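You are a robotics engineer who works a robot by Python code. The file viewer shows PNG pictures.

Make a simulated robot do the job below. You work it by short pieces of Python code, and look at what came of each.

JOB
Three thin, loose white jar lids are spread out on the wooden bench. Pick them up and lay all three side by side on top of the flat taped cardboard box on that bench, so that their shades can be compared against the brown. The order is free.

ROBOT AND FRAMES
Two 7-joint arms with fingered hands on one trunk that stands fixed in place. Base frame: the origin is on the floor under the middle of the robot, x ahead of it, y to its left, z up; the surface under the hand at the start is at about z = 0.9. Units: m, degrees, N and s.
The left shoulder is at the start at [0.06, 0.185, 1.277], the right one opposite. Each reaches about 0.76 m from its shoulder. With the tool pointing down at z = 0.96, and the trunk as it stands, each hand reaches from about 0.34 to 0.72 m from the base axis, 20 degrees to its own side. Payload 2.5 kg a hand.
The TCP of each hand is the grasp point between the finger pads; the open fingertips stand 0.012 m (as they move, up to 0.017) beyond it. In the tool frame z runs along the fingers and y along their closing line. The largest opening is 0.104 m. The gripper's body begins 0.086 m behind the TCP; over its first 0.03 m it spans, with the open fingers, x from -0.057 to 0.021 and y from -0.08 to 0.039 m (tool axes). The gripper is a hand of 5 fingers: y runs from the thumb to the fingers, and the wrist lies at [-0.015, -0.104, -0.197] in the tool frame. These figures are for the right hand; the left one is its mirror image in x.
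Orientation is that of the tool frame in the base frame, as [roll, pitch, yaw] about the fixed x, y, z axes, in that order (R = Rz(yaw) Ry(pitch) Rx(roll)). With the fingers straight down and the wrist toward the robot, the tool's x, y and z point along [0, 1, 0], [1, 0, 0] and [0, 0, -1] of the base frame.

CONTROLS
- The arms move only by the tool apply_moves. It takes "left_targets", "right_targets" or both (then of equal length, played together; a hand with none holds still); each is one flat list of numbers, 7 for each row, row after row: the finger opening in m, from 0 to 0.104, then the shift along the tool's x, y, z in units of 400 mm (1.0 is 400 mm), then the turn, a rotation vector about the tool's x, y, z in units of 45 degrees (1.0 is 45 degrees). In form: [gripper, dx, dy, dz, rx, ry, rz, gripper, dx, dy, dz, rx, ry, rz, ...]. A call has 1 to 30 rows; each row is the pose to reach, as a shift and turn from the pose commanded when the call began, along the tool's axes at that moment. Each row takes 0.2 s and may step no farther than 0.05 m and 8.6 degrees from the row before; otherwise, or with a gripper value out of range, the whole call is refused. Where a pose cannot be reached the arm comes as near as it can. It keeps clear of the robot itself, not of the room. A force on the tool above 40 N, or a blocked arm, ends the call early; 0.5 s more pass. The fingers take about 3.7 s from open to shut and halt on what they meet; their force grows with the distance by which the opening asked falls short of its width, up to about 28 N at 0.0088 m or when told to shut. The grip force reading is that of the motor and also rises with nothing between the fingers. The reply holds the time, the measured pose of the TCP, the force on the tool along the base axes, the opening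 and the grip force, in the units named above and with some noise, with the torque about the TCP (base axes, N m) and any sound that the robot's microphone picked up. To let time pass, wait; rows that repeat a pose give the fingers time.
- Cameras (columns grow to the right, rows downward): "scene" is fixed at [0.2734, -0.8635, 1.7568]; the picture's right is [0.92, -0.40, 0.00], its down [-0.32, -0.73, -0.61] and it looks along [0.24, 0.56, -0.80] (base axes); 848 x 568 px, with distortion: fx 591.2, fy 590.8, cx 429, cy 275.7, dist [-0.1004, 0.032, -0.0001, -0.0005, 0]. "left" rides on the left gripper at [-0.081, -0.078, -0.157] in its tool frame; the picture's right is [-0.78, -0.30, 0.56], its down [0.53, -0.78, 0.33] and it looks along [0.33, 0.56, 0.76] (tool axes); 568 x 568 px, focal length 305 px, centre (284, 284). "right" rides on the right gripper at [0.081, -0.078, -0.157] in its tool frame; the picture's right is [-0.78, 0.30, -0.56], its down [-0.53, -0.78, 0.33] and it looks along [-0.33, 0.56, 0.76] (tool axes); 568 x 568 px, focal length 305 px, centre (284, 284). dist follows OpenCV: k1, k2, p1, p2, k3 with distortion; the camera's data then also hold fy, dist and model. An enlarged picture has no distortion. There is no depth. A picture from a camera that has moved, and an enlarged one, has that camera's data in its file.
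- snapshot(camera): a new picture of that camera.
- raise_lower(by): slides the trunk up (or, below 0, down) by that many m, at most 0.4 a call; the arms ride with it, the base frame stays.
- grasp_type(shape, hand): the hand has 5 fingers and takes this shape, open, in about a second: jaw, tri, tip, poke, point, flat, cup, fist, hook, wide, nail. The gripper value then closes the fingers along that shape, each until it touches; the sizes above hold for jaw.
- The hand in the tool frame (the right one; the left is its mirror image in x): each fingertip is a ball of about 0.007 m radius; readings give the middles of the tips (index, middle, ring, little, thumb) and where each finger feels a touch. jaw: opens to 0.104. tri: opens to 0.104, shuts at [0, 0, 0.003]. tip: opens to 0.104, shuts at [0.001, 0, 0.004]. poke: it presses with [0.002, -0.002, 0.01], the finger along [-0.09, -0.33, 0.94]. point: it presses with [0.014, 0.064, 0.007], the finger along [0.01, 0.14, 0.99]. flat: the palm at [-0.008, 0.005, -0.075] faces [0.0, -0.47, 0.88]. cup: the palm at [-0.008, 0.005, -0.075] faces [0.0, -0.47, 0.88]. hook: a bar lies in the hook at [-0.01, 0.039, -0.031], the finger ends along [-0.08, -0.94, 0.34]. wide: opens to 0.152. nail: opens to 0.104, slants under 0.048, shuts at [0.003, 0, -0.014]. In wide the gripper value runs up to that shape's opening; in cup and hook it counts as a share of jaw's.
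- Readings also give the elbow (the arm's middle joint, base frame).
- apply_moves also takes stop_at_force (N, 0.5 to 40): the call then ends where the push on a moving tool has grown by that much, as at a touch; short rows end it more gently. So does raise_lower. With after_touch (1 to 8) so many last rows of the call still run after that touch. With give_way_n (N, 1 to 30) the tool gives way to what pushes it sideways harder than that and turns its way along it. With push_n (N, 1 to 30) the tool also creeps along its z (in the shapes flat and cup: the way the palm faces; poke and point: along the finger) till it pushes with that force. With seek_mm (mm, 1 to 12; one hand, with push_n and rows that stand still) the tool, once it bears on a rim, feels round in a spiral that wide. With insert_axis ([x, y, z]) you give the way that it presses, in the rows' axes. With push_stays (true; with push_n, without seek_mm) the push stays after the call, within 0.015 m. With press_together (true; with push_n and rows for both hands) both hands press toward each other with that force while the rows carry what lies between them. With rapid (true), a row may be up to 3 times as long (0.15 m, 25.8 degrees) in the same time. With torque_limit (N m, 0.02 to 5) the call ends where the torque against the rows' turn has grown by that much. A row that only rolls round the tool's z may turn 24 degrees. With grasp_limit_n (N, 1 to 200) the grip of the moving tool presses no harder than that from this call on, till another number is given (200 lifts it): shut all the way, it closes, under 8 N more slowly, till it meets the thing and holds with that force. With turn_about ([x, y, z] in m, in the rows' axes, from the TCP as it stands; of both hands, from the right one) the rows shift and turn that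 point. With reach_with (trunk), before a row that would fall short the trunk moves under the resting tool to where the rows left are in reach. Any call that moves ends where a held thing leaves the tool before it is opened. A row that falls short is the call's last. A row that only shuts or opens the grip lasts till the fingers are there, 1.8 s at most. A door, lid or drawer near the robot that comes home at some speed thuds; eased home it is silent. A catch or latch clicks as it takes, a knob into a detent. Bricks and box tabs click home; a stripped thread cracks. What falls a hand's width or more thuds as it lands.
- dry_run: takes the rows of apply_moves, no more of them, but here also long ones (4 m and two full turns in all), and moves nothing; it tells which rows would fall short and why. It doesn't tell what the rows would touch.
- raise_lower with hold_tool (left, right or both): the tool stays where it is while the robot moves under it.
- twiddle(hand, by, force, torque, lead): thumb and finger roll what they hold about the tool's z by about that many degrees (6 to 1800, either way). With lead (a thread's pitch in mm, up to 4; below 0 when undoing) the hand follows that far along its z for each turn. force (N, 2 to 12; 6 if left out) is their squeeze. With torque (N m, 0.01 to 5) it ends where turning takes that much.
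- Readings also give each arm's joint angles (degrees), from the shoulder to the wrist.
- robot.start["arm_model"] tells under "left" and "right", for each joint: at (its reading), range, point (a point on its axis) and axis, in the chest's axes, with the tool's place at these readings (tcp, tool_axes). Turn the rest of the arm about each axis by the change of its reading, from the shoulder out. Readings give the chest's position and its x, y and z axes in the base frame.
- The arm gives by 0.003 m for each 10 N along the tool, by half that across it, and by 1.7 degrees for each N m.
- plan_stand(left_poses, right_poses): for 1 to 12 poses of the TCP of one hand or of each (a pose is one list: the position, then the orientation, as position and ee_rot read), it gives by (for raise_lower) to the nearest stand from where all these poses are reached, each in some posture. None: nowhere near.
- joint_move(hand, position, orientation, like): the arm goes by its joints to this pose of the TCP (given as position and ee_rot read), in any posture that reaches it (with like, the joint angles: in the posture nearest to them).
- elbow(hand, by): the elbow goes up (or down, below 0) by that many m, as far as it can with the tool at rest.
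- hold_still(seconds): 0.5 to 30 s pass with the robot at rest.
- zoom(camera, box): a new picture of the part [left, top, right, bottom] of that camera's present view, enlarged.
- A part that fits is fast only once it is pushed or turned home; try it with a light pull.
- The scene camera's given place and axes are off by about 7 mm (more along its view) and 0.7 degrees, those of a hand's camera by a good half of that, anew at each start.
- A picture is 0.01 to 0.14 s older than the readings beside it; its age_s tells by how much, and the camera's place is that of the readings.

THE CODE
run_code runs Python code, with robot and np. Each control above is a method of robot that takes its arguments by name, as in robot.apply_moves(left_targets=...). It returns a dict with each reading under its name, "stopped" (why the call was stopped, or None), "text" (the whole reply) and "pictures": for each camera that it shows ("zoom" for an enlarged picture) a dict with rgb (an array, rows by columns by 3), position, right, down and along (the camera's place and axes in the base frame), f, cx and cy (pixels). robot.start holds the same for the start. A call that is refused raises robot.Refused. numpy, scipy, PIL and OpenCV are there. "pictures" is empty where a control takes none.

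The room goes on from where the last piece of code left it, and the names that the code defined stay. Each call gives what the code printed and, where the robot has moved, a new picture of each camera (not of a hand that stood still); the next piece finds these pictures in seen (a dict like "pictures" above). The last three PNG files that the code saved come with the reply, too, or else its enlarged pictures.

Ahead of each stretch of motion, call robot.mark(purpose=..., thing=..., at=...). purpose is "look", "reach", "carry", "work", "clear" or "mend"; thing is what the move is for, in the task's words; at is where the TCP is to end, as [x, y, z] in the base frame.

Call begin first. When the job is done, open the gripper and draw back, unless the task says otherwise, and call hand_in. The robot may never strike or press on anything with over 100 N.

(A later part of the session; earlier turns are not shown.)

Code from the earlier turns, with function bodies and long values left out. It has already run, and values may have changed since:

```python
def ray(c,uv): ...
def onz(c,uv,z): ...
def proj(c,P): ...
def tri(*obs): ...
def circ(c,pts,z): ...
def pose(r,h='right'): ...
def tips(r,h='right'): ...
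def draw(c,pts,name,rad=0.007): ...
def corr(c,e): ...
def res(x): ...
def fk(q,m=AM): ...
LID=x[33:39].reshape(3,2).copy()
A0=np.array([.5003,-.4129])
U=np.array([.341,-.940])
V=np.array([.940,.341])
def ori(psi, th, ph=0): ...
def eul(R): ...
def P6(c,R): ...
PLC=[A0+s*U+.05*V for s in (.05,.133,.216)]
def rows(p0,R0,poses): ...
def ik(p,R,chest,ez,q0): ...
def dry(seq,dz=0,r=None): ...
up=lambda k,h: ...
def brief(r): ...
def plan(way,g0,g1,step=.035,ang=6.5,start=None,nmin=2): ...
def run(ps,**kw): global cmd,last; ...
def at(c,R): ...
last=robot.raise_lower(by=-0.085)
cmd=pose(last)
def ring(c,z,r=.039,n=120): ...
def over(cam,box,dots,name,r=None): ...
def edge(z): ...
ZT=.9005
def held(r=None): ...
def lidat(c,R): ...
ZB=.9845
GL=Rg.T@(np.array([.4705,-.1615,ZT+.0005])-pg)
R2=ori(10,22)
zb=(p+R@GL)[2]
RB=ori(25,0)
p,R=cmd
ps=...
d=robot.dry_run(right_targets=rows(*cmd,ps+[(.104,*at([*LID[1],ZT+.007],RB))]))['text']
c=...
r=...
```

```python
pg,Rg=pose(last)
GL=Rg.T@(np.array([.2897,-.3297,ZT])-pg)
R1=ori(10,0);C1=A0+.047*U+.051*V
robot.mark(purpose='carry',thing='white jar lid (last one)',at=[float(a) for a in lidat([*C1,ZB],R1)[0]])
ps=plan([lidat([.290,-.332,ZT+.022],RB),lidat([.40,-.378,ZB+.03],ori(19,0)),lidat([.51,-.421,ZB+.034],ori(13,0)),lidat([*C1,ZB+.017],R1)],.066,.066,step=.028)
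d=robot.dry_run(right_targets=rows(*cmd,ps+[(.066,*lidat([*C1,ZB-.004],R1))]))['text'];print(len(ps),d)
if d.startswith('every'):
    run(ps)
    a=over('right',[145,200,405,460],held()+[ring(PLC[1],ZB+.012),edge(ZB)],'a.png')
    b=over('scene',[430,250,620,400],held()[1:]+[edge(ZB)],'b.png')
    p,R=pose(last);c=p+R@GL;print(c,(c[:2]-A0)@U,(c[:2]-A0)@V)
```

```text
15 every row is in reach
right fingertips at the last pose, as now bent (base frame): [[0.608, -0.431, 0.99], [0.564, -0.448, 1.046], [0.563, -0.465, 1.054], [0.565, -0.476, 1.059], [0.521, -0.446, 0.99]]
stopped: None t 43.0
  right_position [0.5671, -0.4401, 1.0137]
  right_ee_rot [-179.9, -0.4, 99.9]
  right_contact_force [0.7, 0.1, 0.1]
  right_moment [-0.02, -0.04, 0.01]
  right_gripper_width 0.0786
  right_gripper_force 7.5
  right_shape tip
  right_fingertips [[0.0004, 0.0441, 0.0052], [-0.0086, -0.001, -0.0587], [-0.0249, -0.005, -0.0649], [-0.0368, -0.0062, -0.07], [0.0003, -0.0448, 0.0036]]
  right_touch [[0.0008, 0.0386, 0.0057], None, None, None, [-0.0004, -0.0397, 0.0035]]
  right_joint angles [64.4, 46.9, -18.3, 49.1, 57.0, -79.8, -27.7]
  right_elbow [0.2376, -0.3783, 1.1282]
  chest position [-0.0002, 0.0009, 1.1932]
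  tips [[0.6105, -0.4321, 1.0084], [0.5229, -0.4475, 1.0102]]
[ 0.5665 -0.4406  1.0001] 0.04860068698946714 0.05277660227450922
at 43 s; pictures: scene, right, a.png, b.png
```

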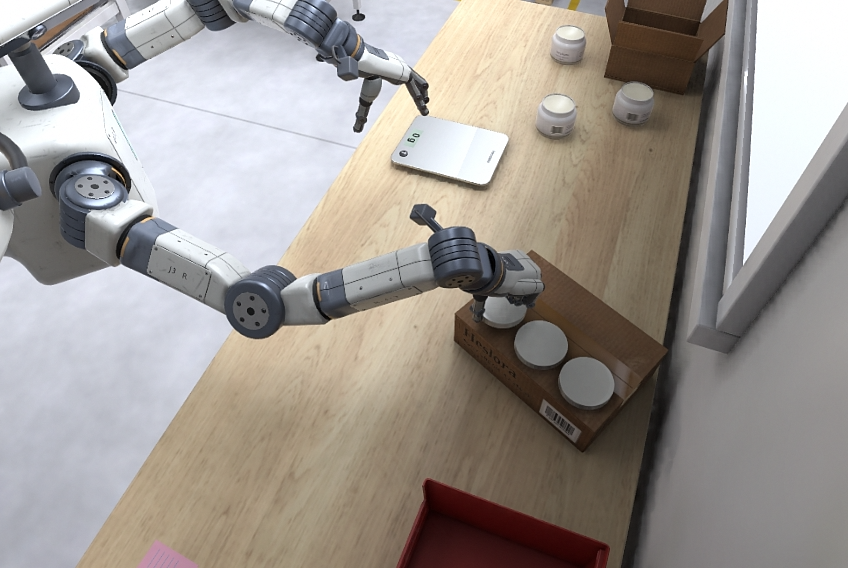

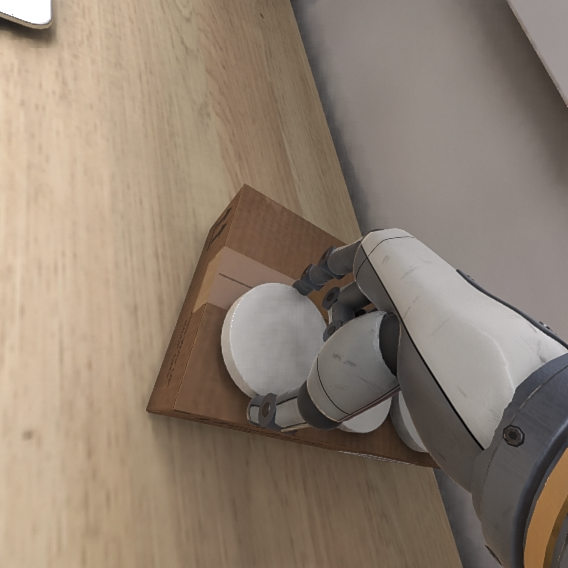

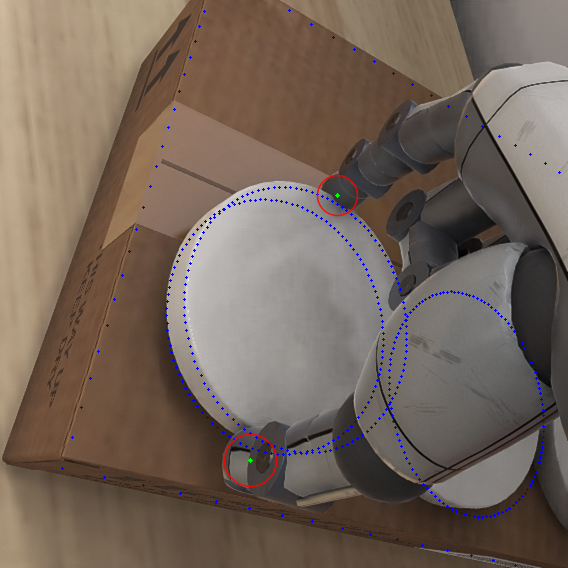

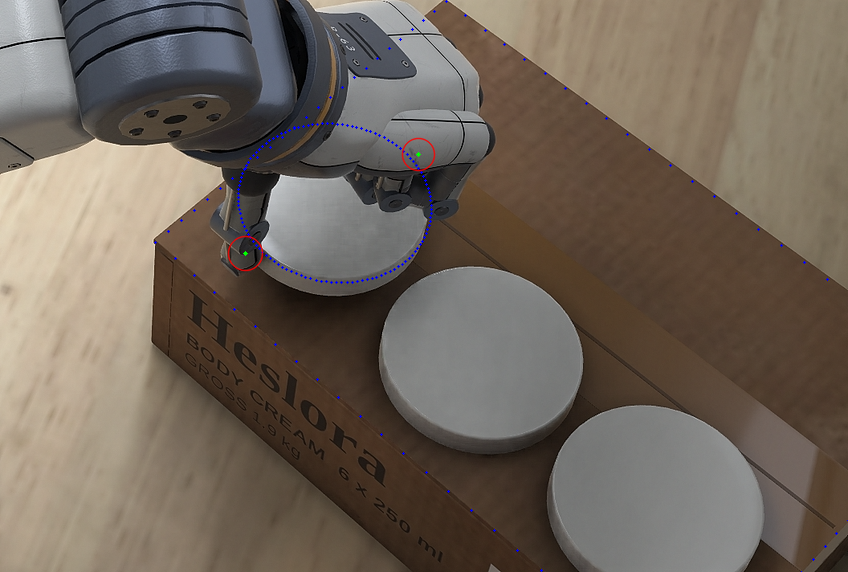

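```python
c=C1-.0005*U-.001*V
r=run([(.066,*lidat([*c,ZB+h],R1)) for h in (.013,.009,.006,.004,.002,0,-.0015,-.003,-.0045)],stop_at_force=2.5)
p,R=pose(last);zb=(p+R@GL)[2];print('lid bottom',zb)
if r['stopped'] and abs(zb-ZB)<.003:
    robot.mark(purpose='clear',thing='white jar lid (last one)',at=[float(a) for a in p])
    run([(.104,*cmd)])
b=over('scene',[430,250,620,400],[edge(ZB)],'b.png')
```

```text
stopped: stopped in row 9 (right hand): the force on the tool changed by as much as was asked; the commanded pose now lies on the row's line, as far along as the tool got t 45.4
  right_position [0.5648, -0.4394, 0.9958]
  right_ee_rot [179.8, -0.2, 99.8]
  right_contact_force [0.0, 0.0, 2.1]
  right_moment [0.01, -0.04, -0.01]
  right_gripper_width 0.0785
  right_gripper_force 8.2
  right_shape tip
  right_fingertips [[0.0004, 0.0441, 0.0052], [-0.0086, -0.001, -0.0587], [-0.0249, -0.005, -0.0649], [-0.0368, -0.0062, -0.07], [0.0003, -0.0448, 0.0036]]
  right_touch [[0.0008, 0.0387, 0.0041], None, None, None, [-0.0014, -0.039, 0.0035]]
  right_joint angles [60.6, 47.2, -17.3, 50.7, 57.7, -77.7, -27.5]
  right_elbow [0.2337, -0.3776, 1.1195]
  chest position [-0.0004, 0.001, 1.1932]
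  tips [[0.6082, -0.4315, 0.9908], [0.5206, -0.4467, 0.992]]
lid bottom 0.9822014059151859
stopped: None t 47.4
  right_position [0.564, -0.4392, 0.9974]
  right_ee_rot [-179.9, -0.3, 99.8]
  right_contact_force [0.1, 0.8, 0.9]
  right_mean force [0.03, -0.21, 0.48]
  right_moment [0.01, 0.0, 0.01]
  right_gripper_width 0.0936
  right_gripper_force 0.0
  right_shape tip
  right_fingertips [[-0.0008, 0.0537, 0.0042], [-0.0088, -0.0041, -0.0475], [-0.0247, -0.008, -0.0558], [-0.0361, -0.0084, -0.0612], [0.0002, -0.0599, 0.0007]]
  right_joint angles [60.7, 47.1, -17.4, 50.6, 57.6, -77.8, -27.5]
  right_elbow [0.2337, -0.3776, 1.1195]
  chest position [-0.0002, 0.0009, 1.1932]
  tips [[0.617, -0.4308, 0.9931], [0.5049, -0.4492, 0.9968]]
at 48 s; pictures: scene, right, b.png
```

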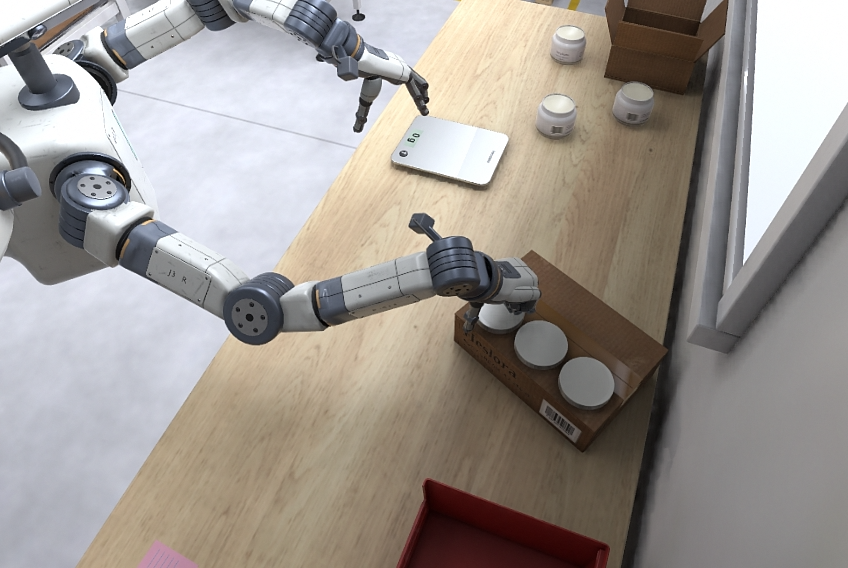

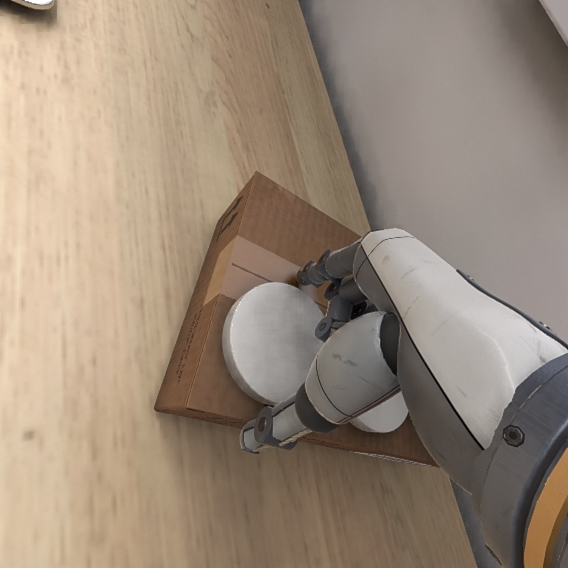

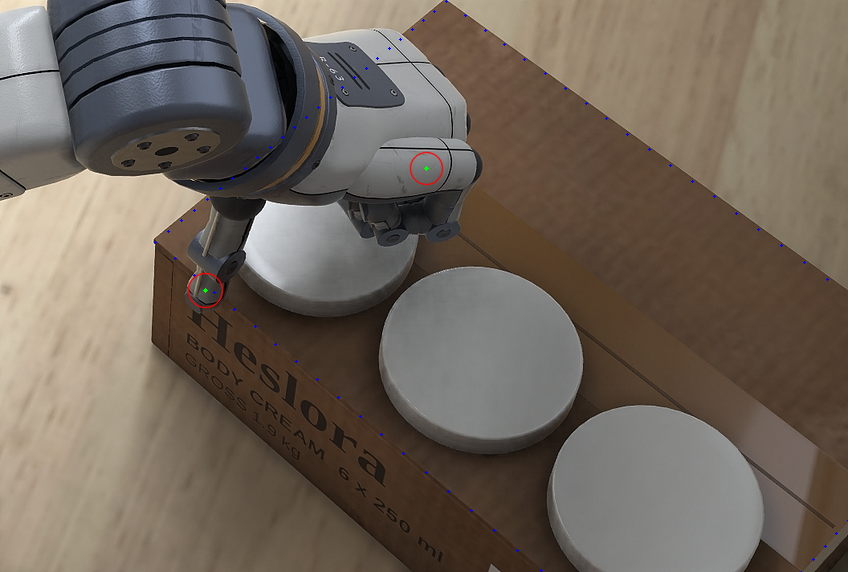

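```python
p,R=cmd;end=np.array([.42,-.42,1.085])
robot.mark(purpose='clear',thing='white jar lids on the cardboard box',at=[float(a) for a in end])
ps=plan([(p+[0,0,.032],R),(np.array([.52,-.433,1.07]),R),(end,R)],.104,.104,step=.03)
d=robot.dry_run(right_targets=rows(*cmd,ps))['text'];print(len(ps),d)
if d.startswith('every'):
    run(ps)
    F=robot.zoom(camera='scene',box=[440,240,680,460])['pictures']['zoom']
    F2=robot.zoom(camera='right',box=[180,80,420,320])['pictures']['zoom']
```

```text
9 every row is in reach
right fingertips at the last pose, as now bent (base frame): [[0.473, -0.41, 1.082], [0.418, -0.429, 1.134], [0.416, -0.445, 1.142], [0.417, -0.456, 1.148], [0.362, -0.429, 1.086]]
stopped: None t 49.8
  right_position [0.4194, -0.4201, 1.088]
  right_ee_rot [179.9, -0.3, 99.7]
  right_contact_force [0.4, 0.1, -0.5]
  right_moment [0.0, -0.01, -0.01]
  right_gripper_width 0.0936
  right_gripper_force 0.0
  right_shape tip
  right_fingertips [[0.0003, 0.0555, 0.0035], [-0.0088, -0.0041, -0.0475], [-0.0247, -0.008, -0.0558], [-0.0361, -0.0084, -0.0612], [0.0002, -0.0599, 0.0007]]
  right_joint angles [26.8, 68.6, 13.5, 96.1, 75.4, -94.9, -6.3]
  right_elbow [0.1172, -0.439, 1.1231]
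  chest position [-0.0002, 0.0009, 1.1932]
  tips [[0.4741, -0.4104, 1.0846], [0.3603, -0.43, 1.0872]]
at 50 s; pictures: scene, right, 117_zoom.png, 118_zoom.png
```

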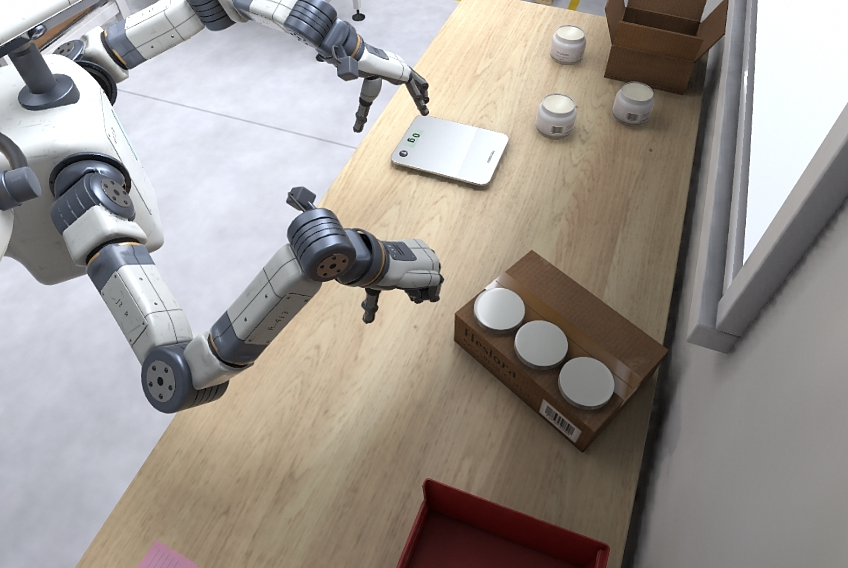

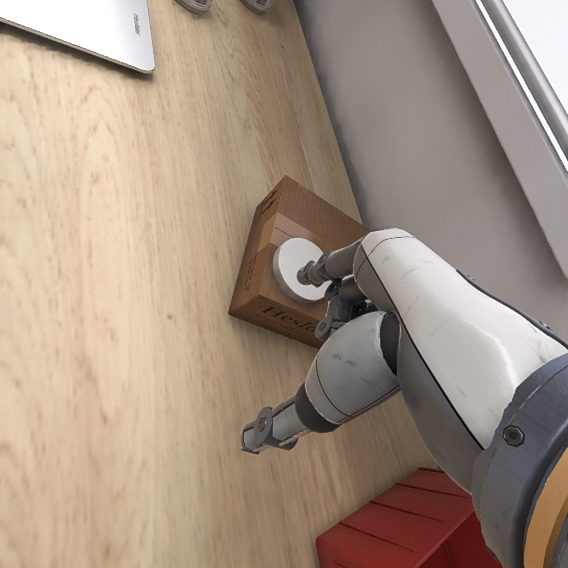

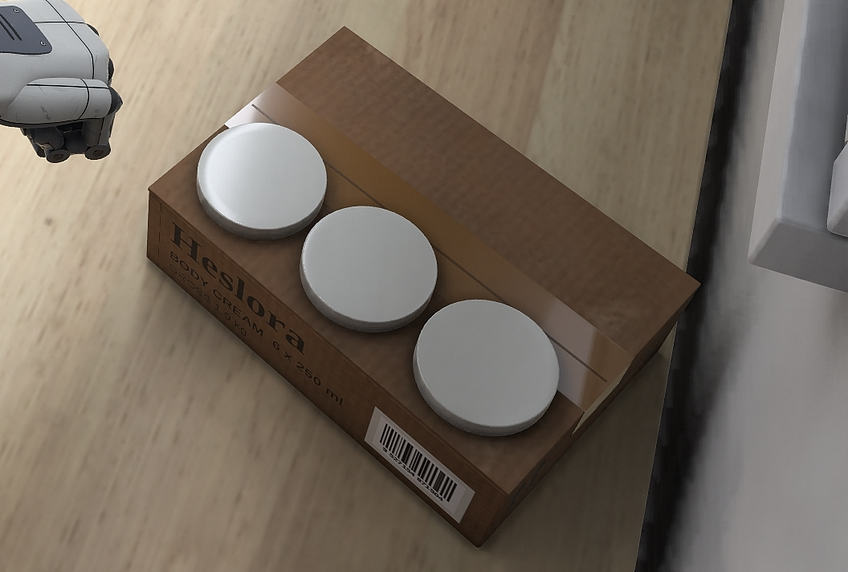

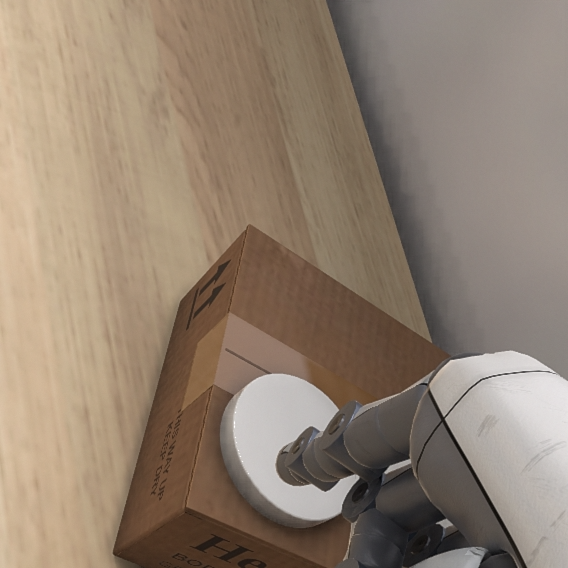

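Request:
hand_in()

```text
Handed in.
```

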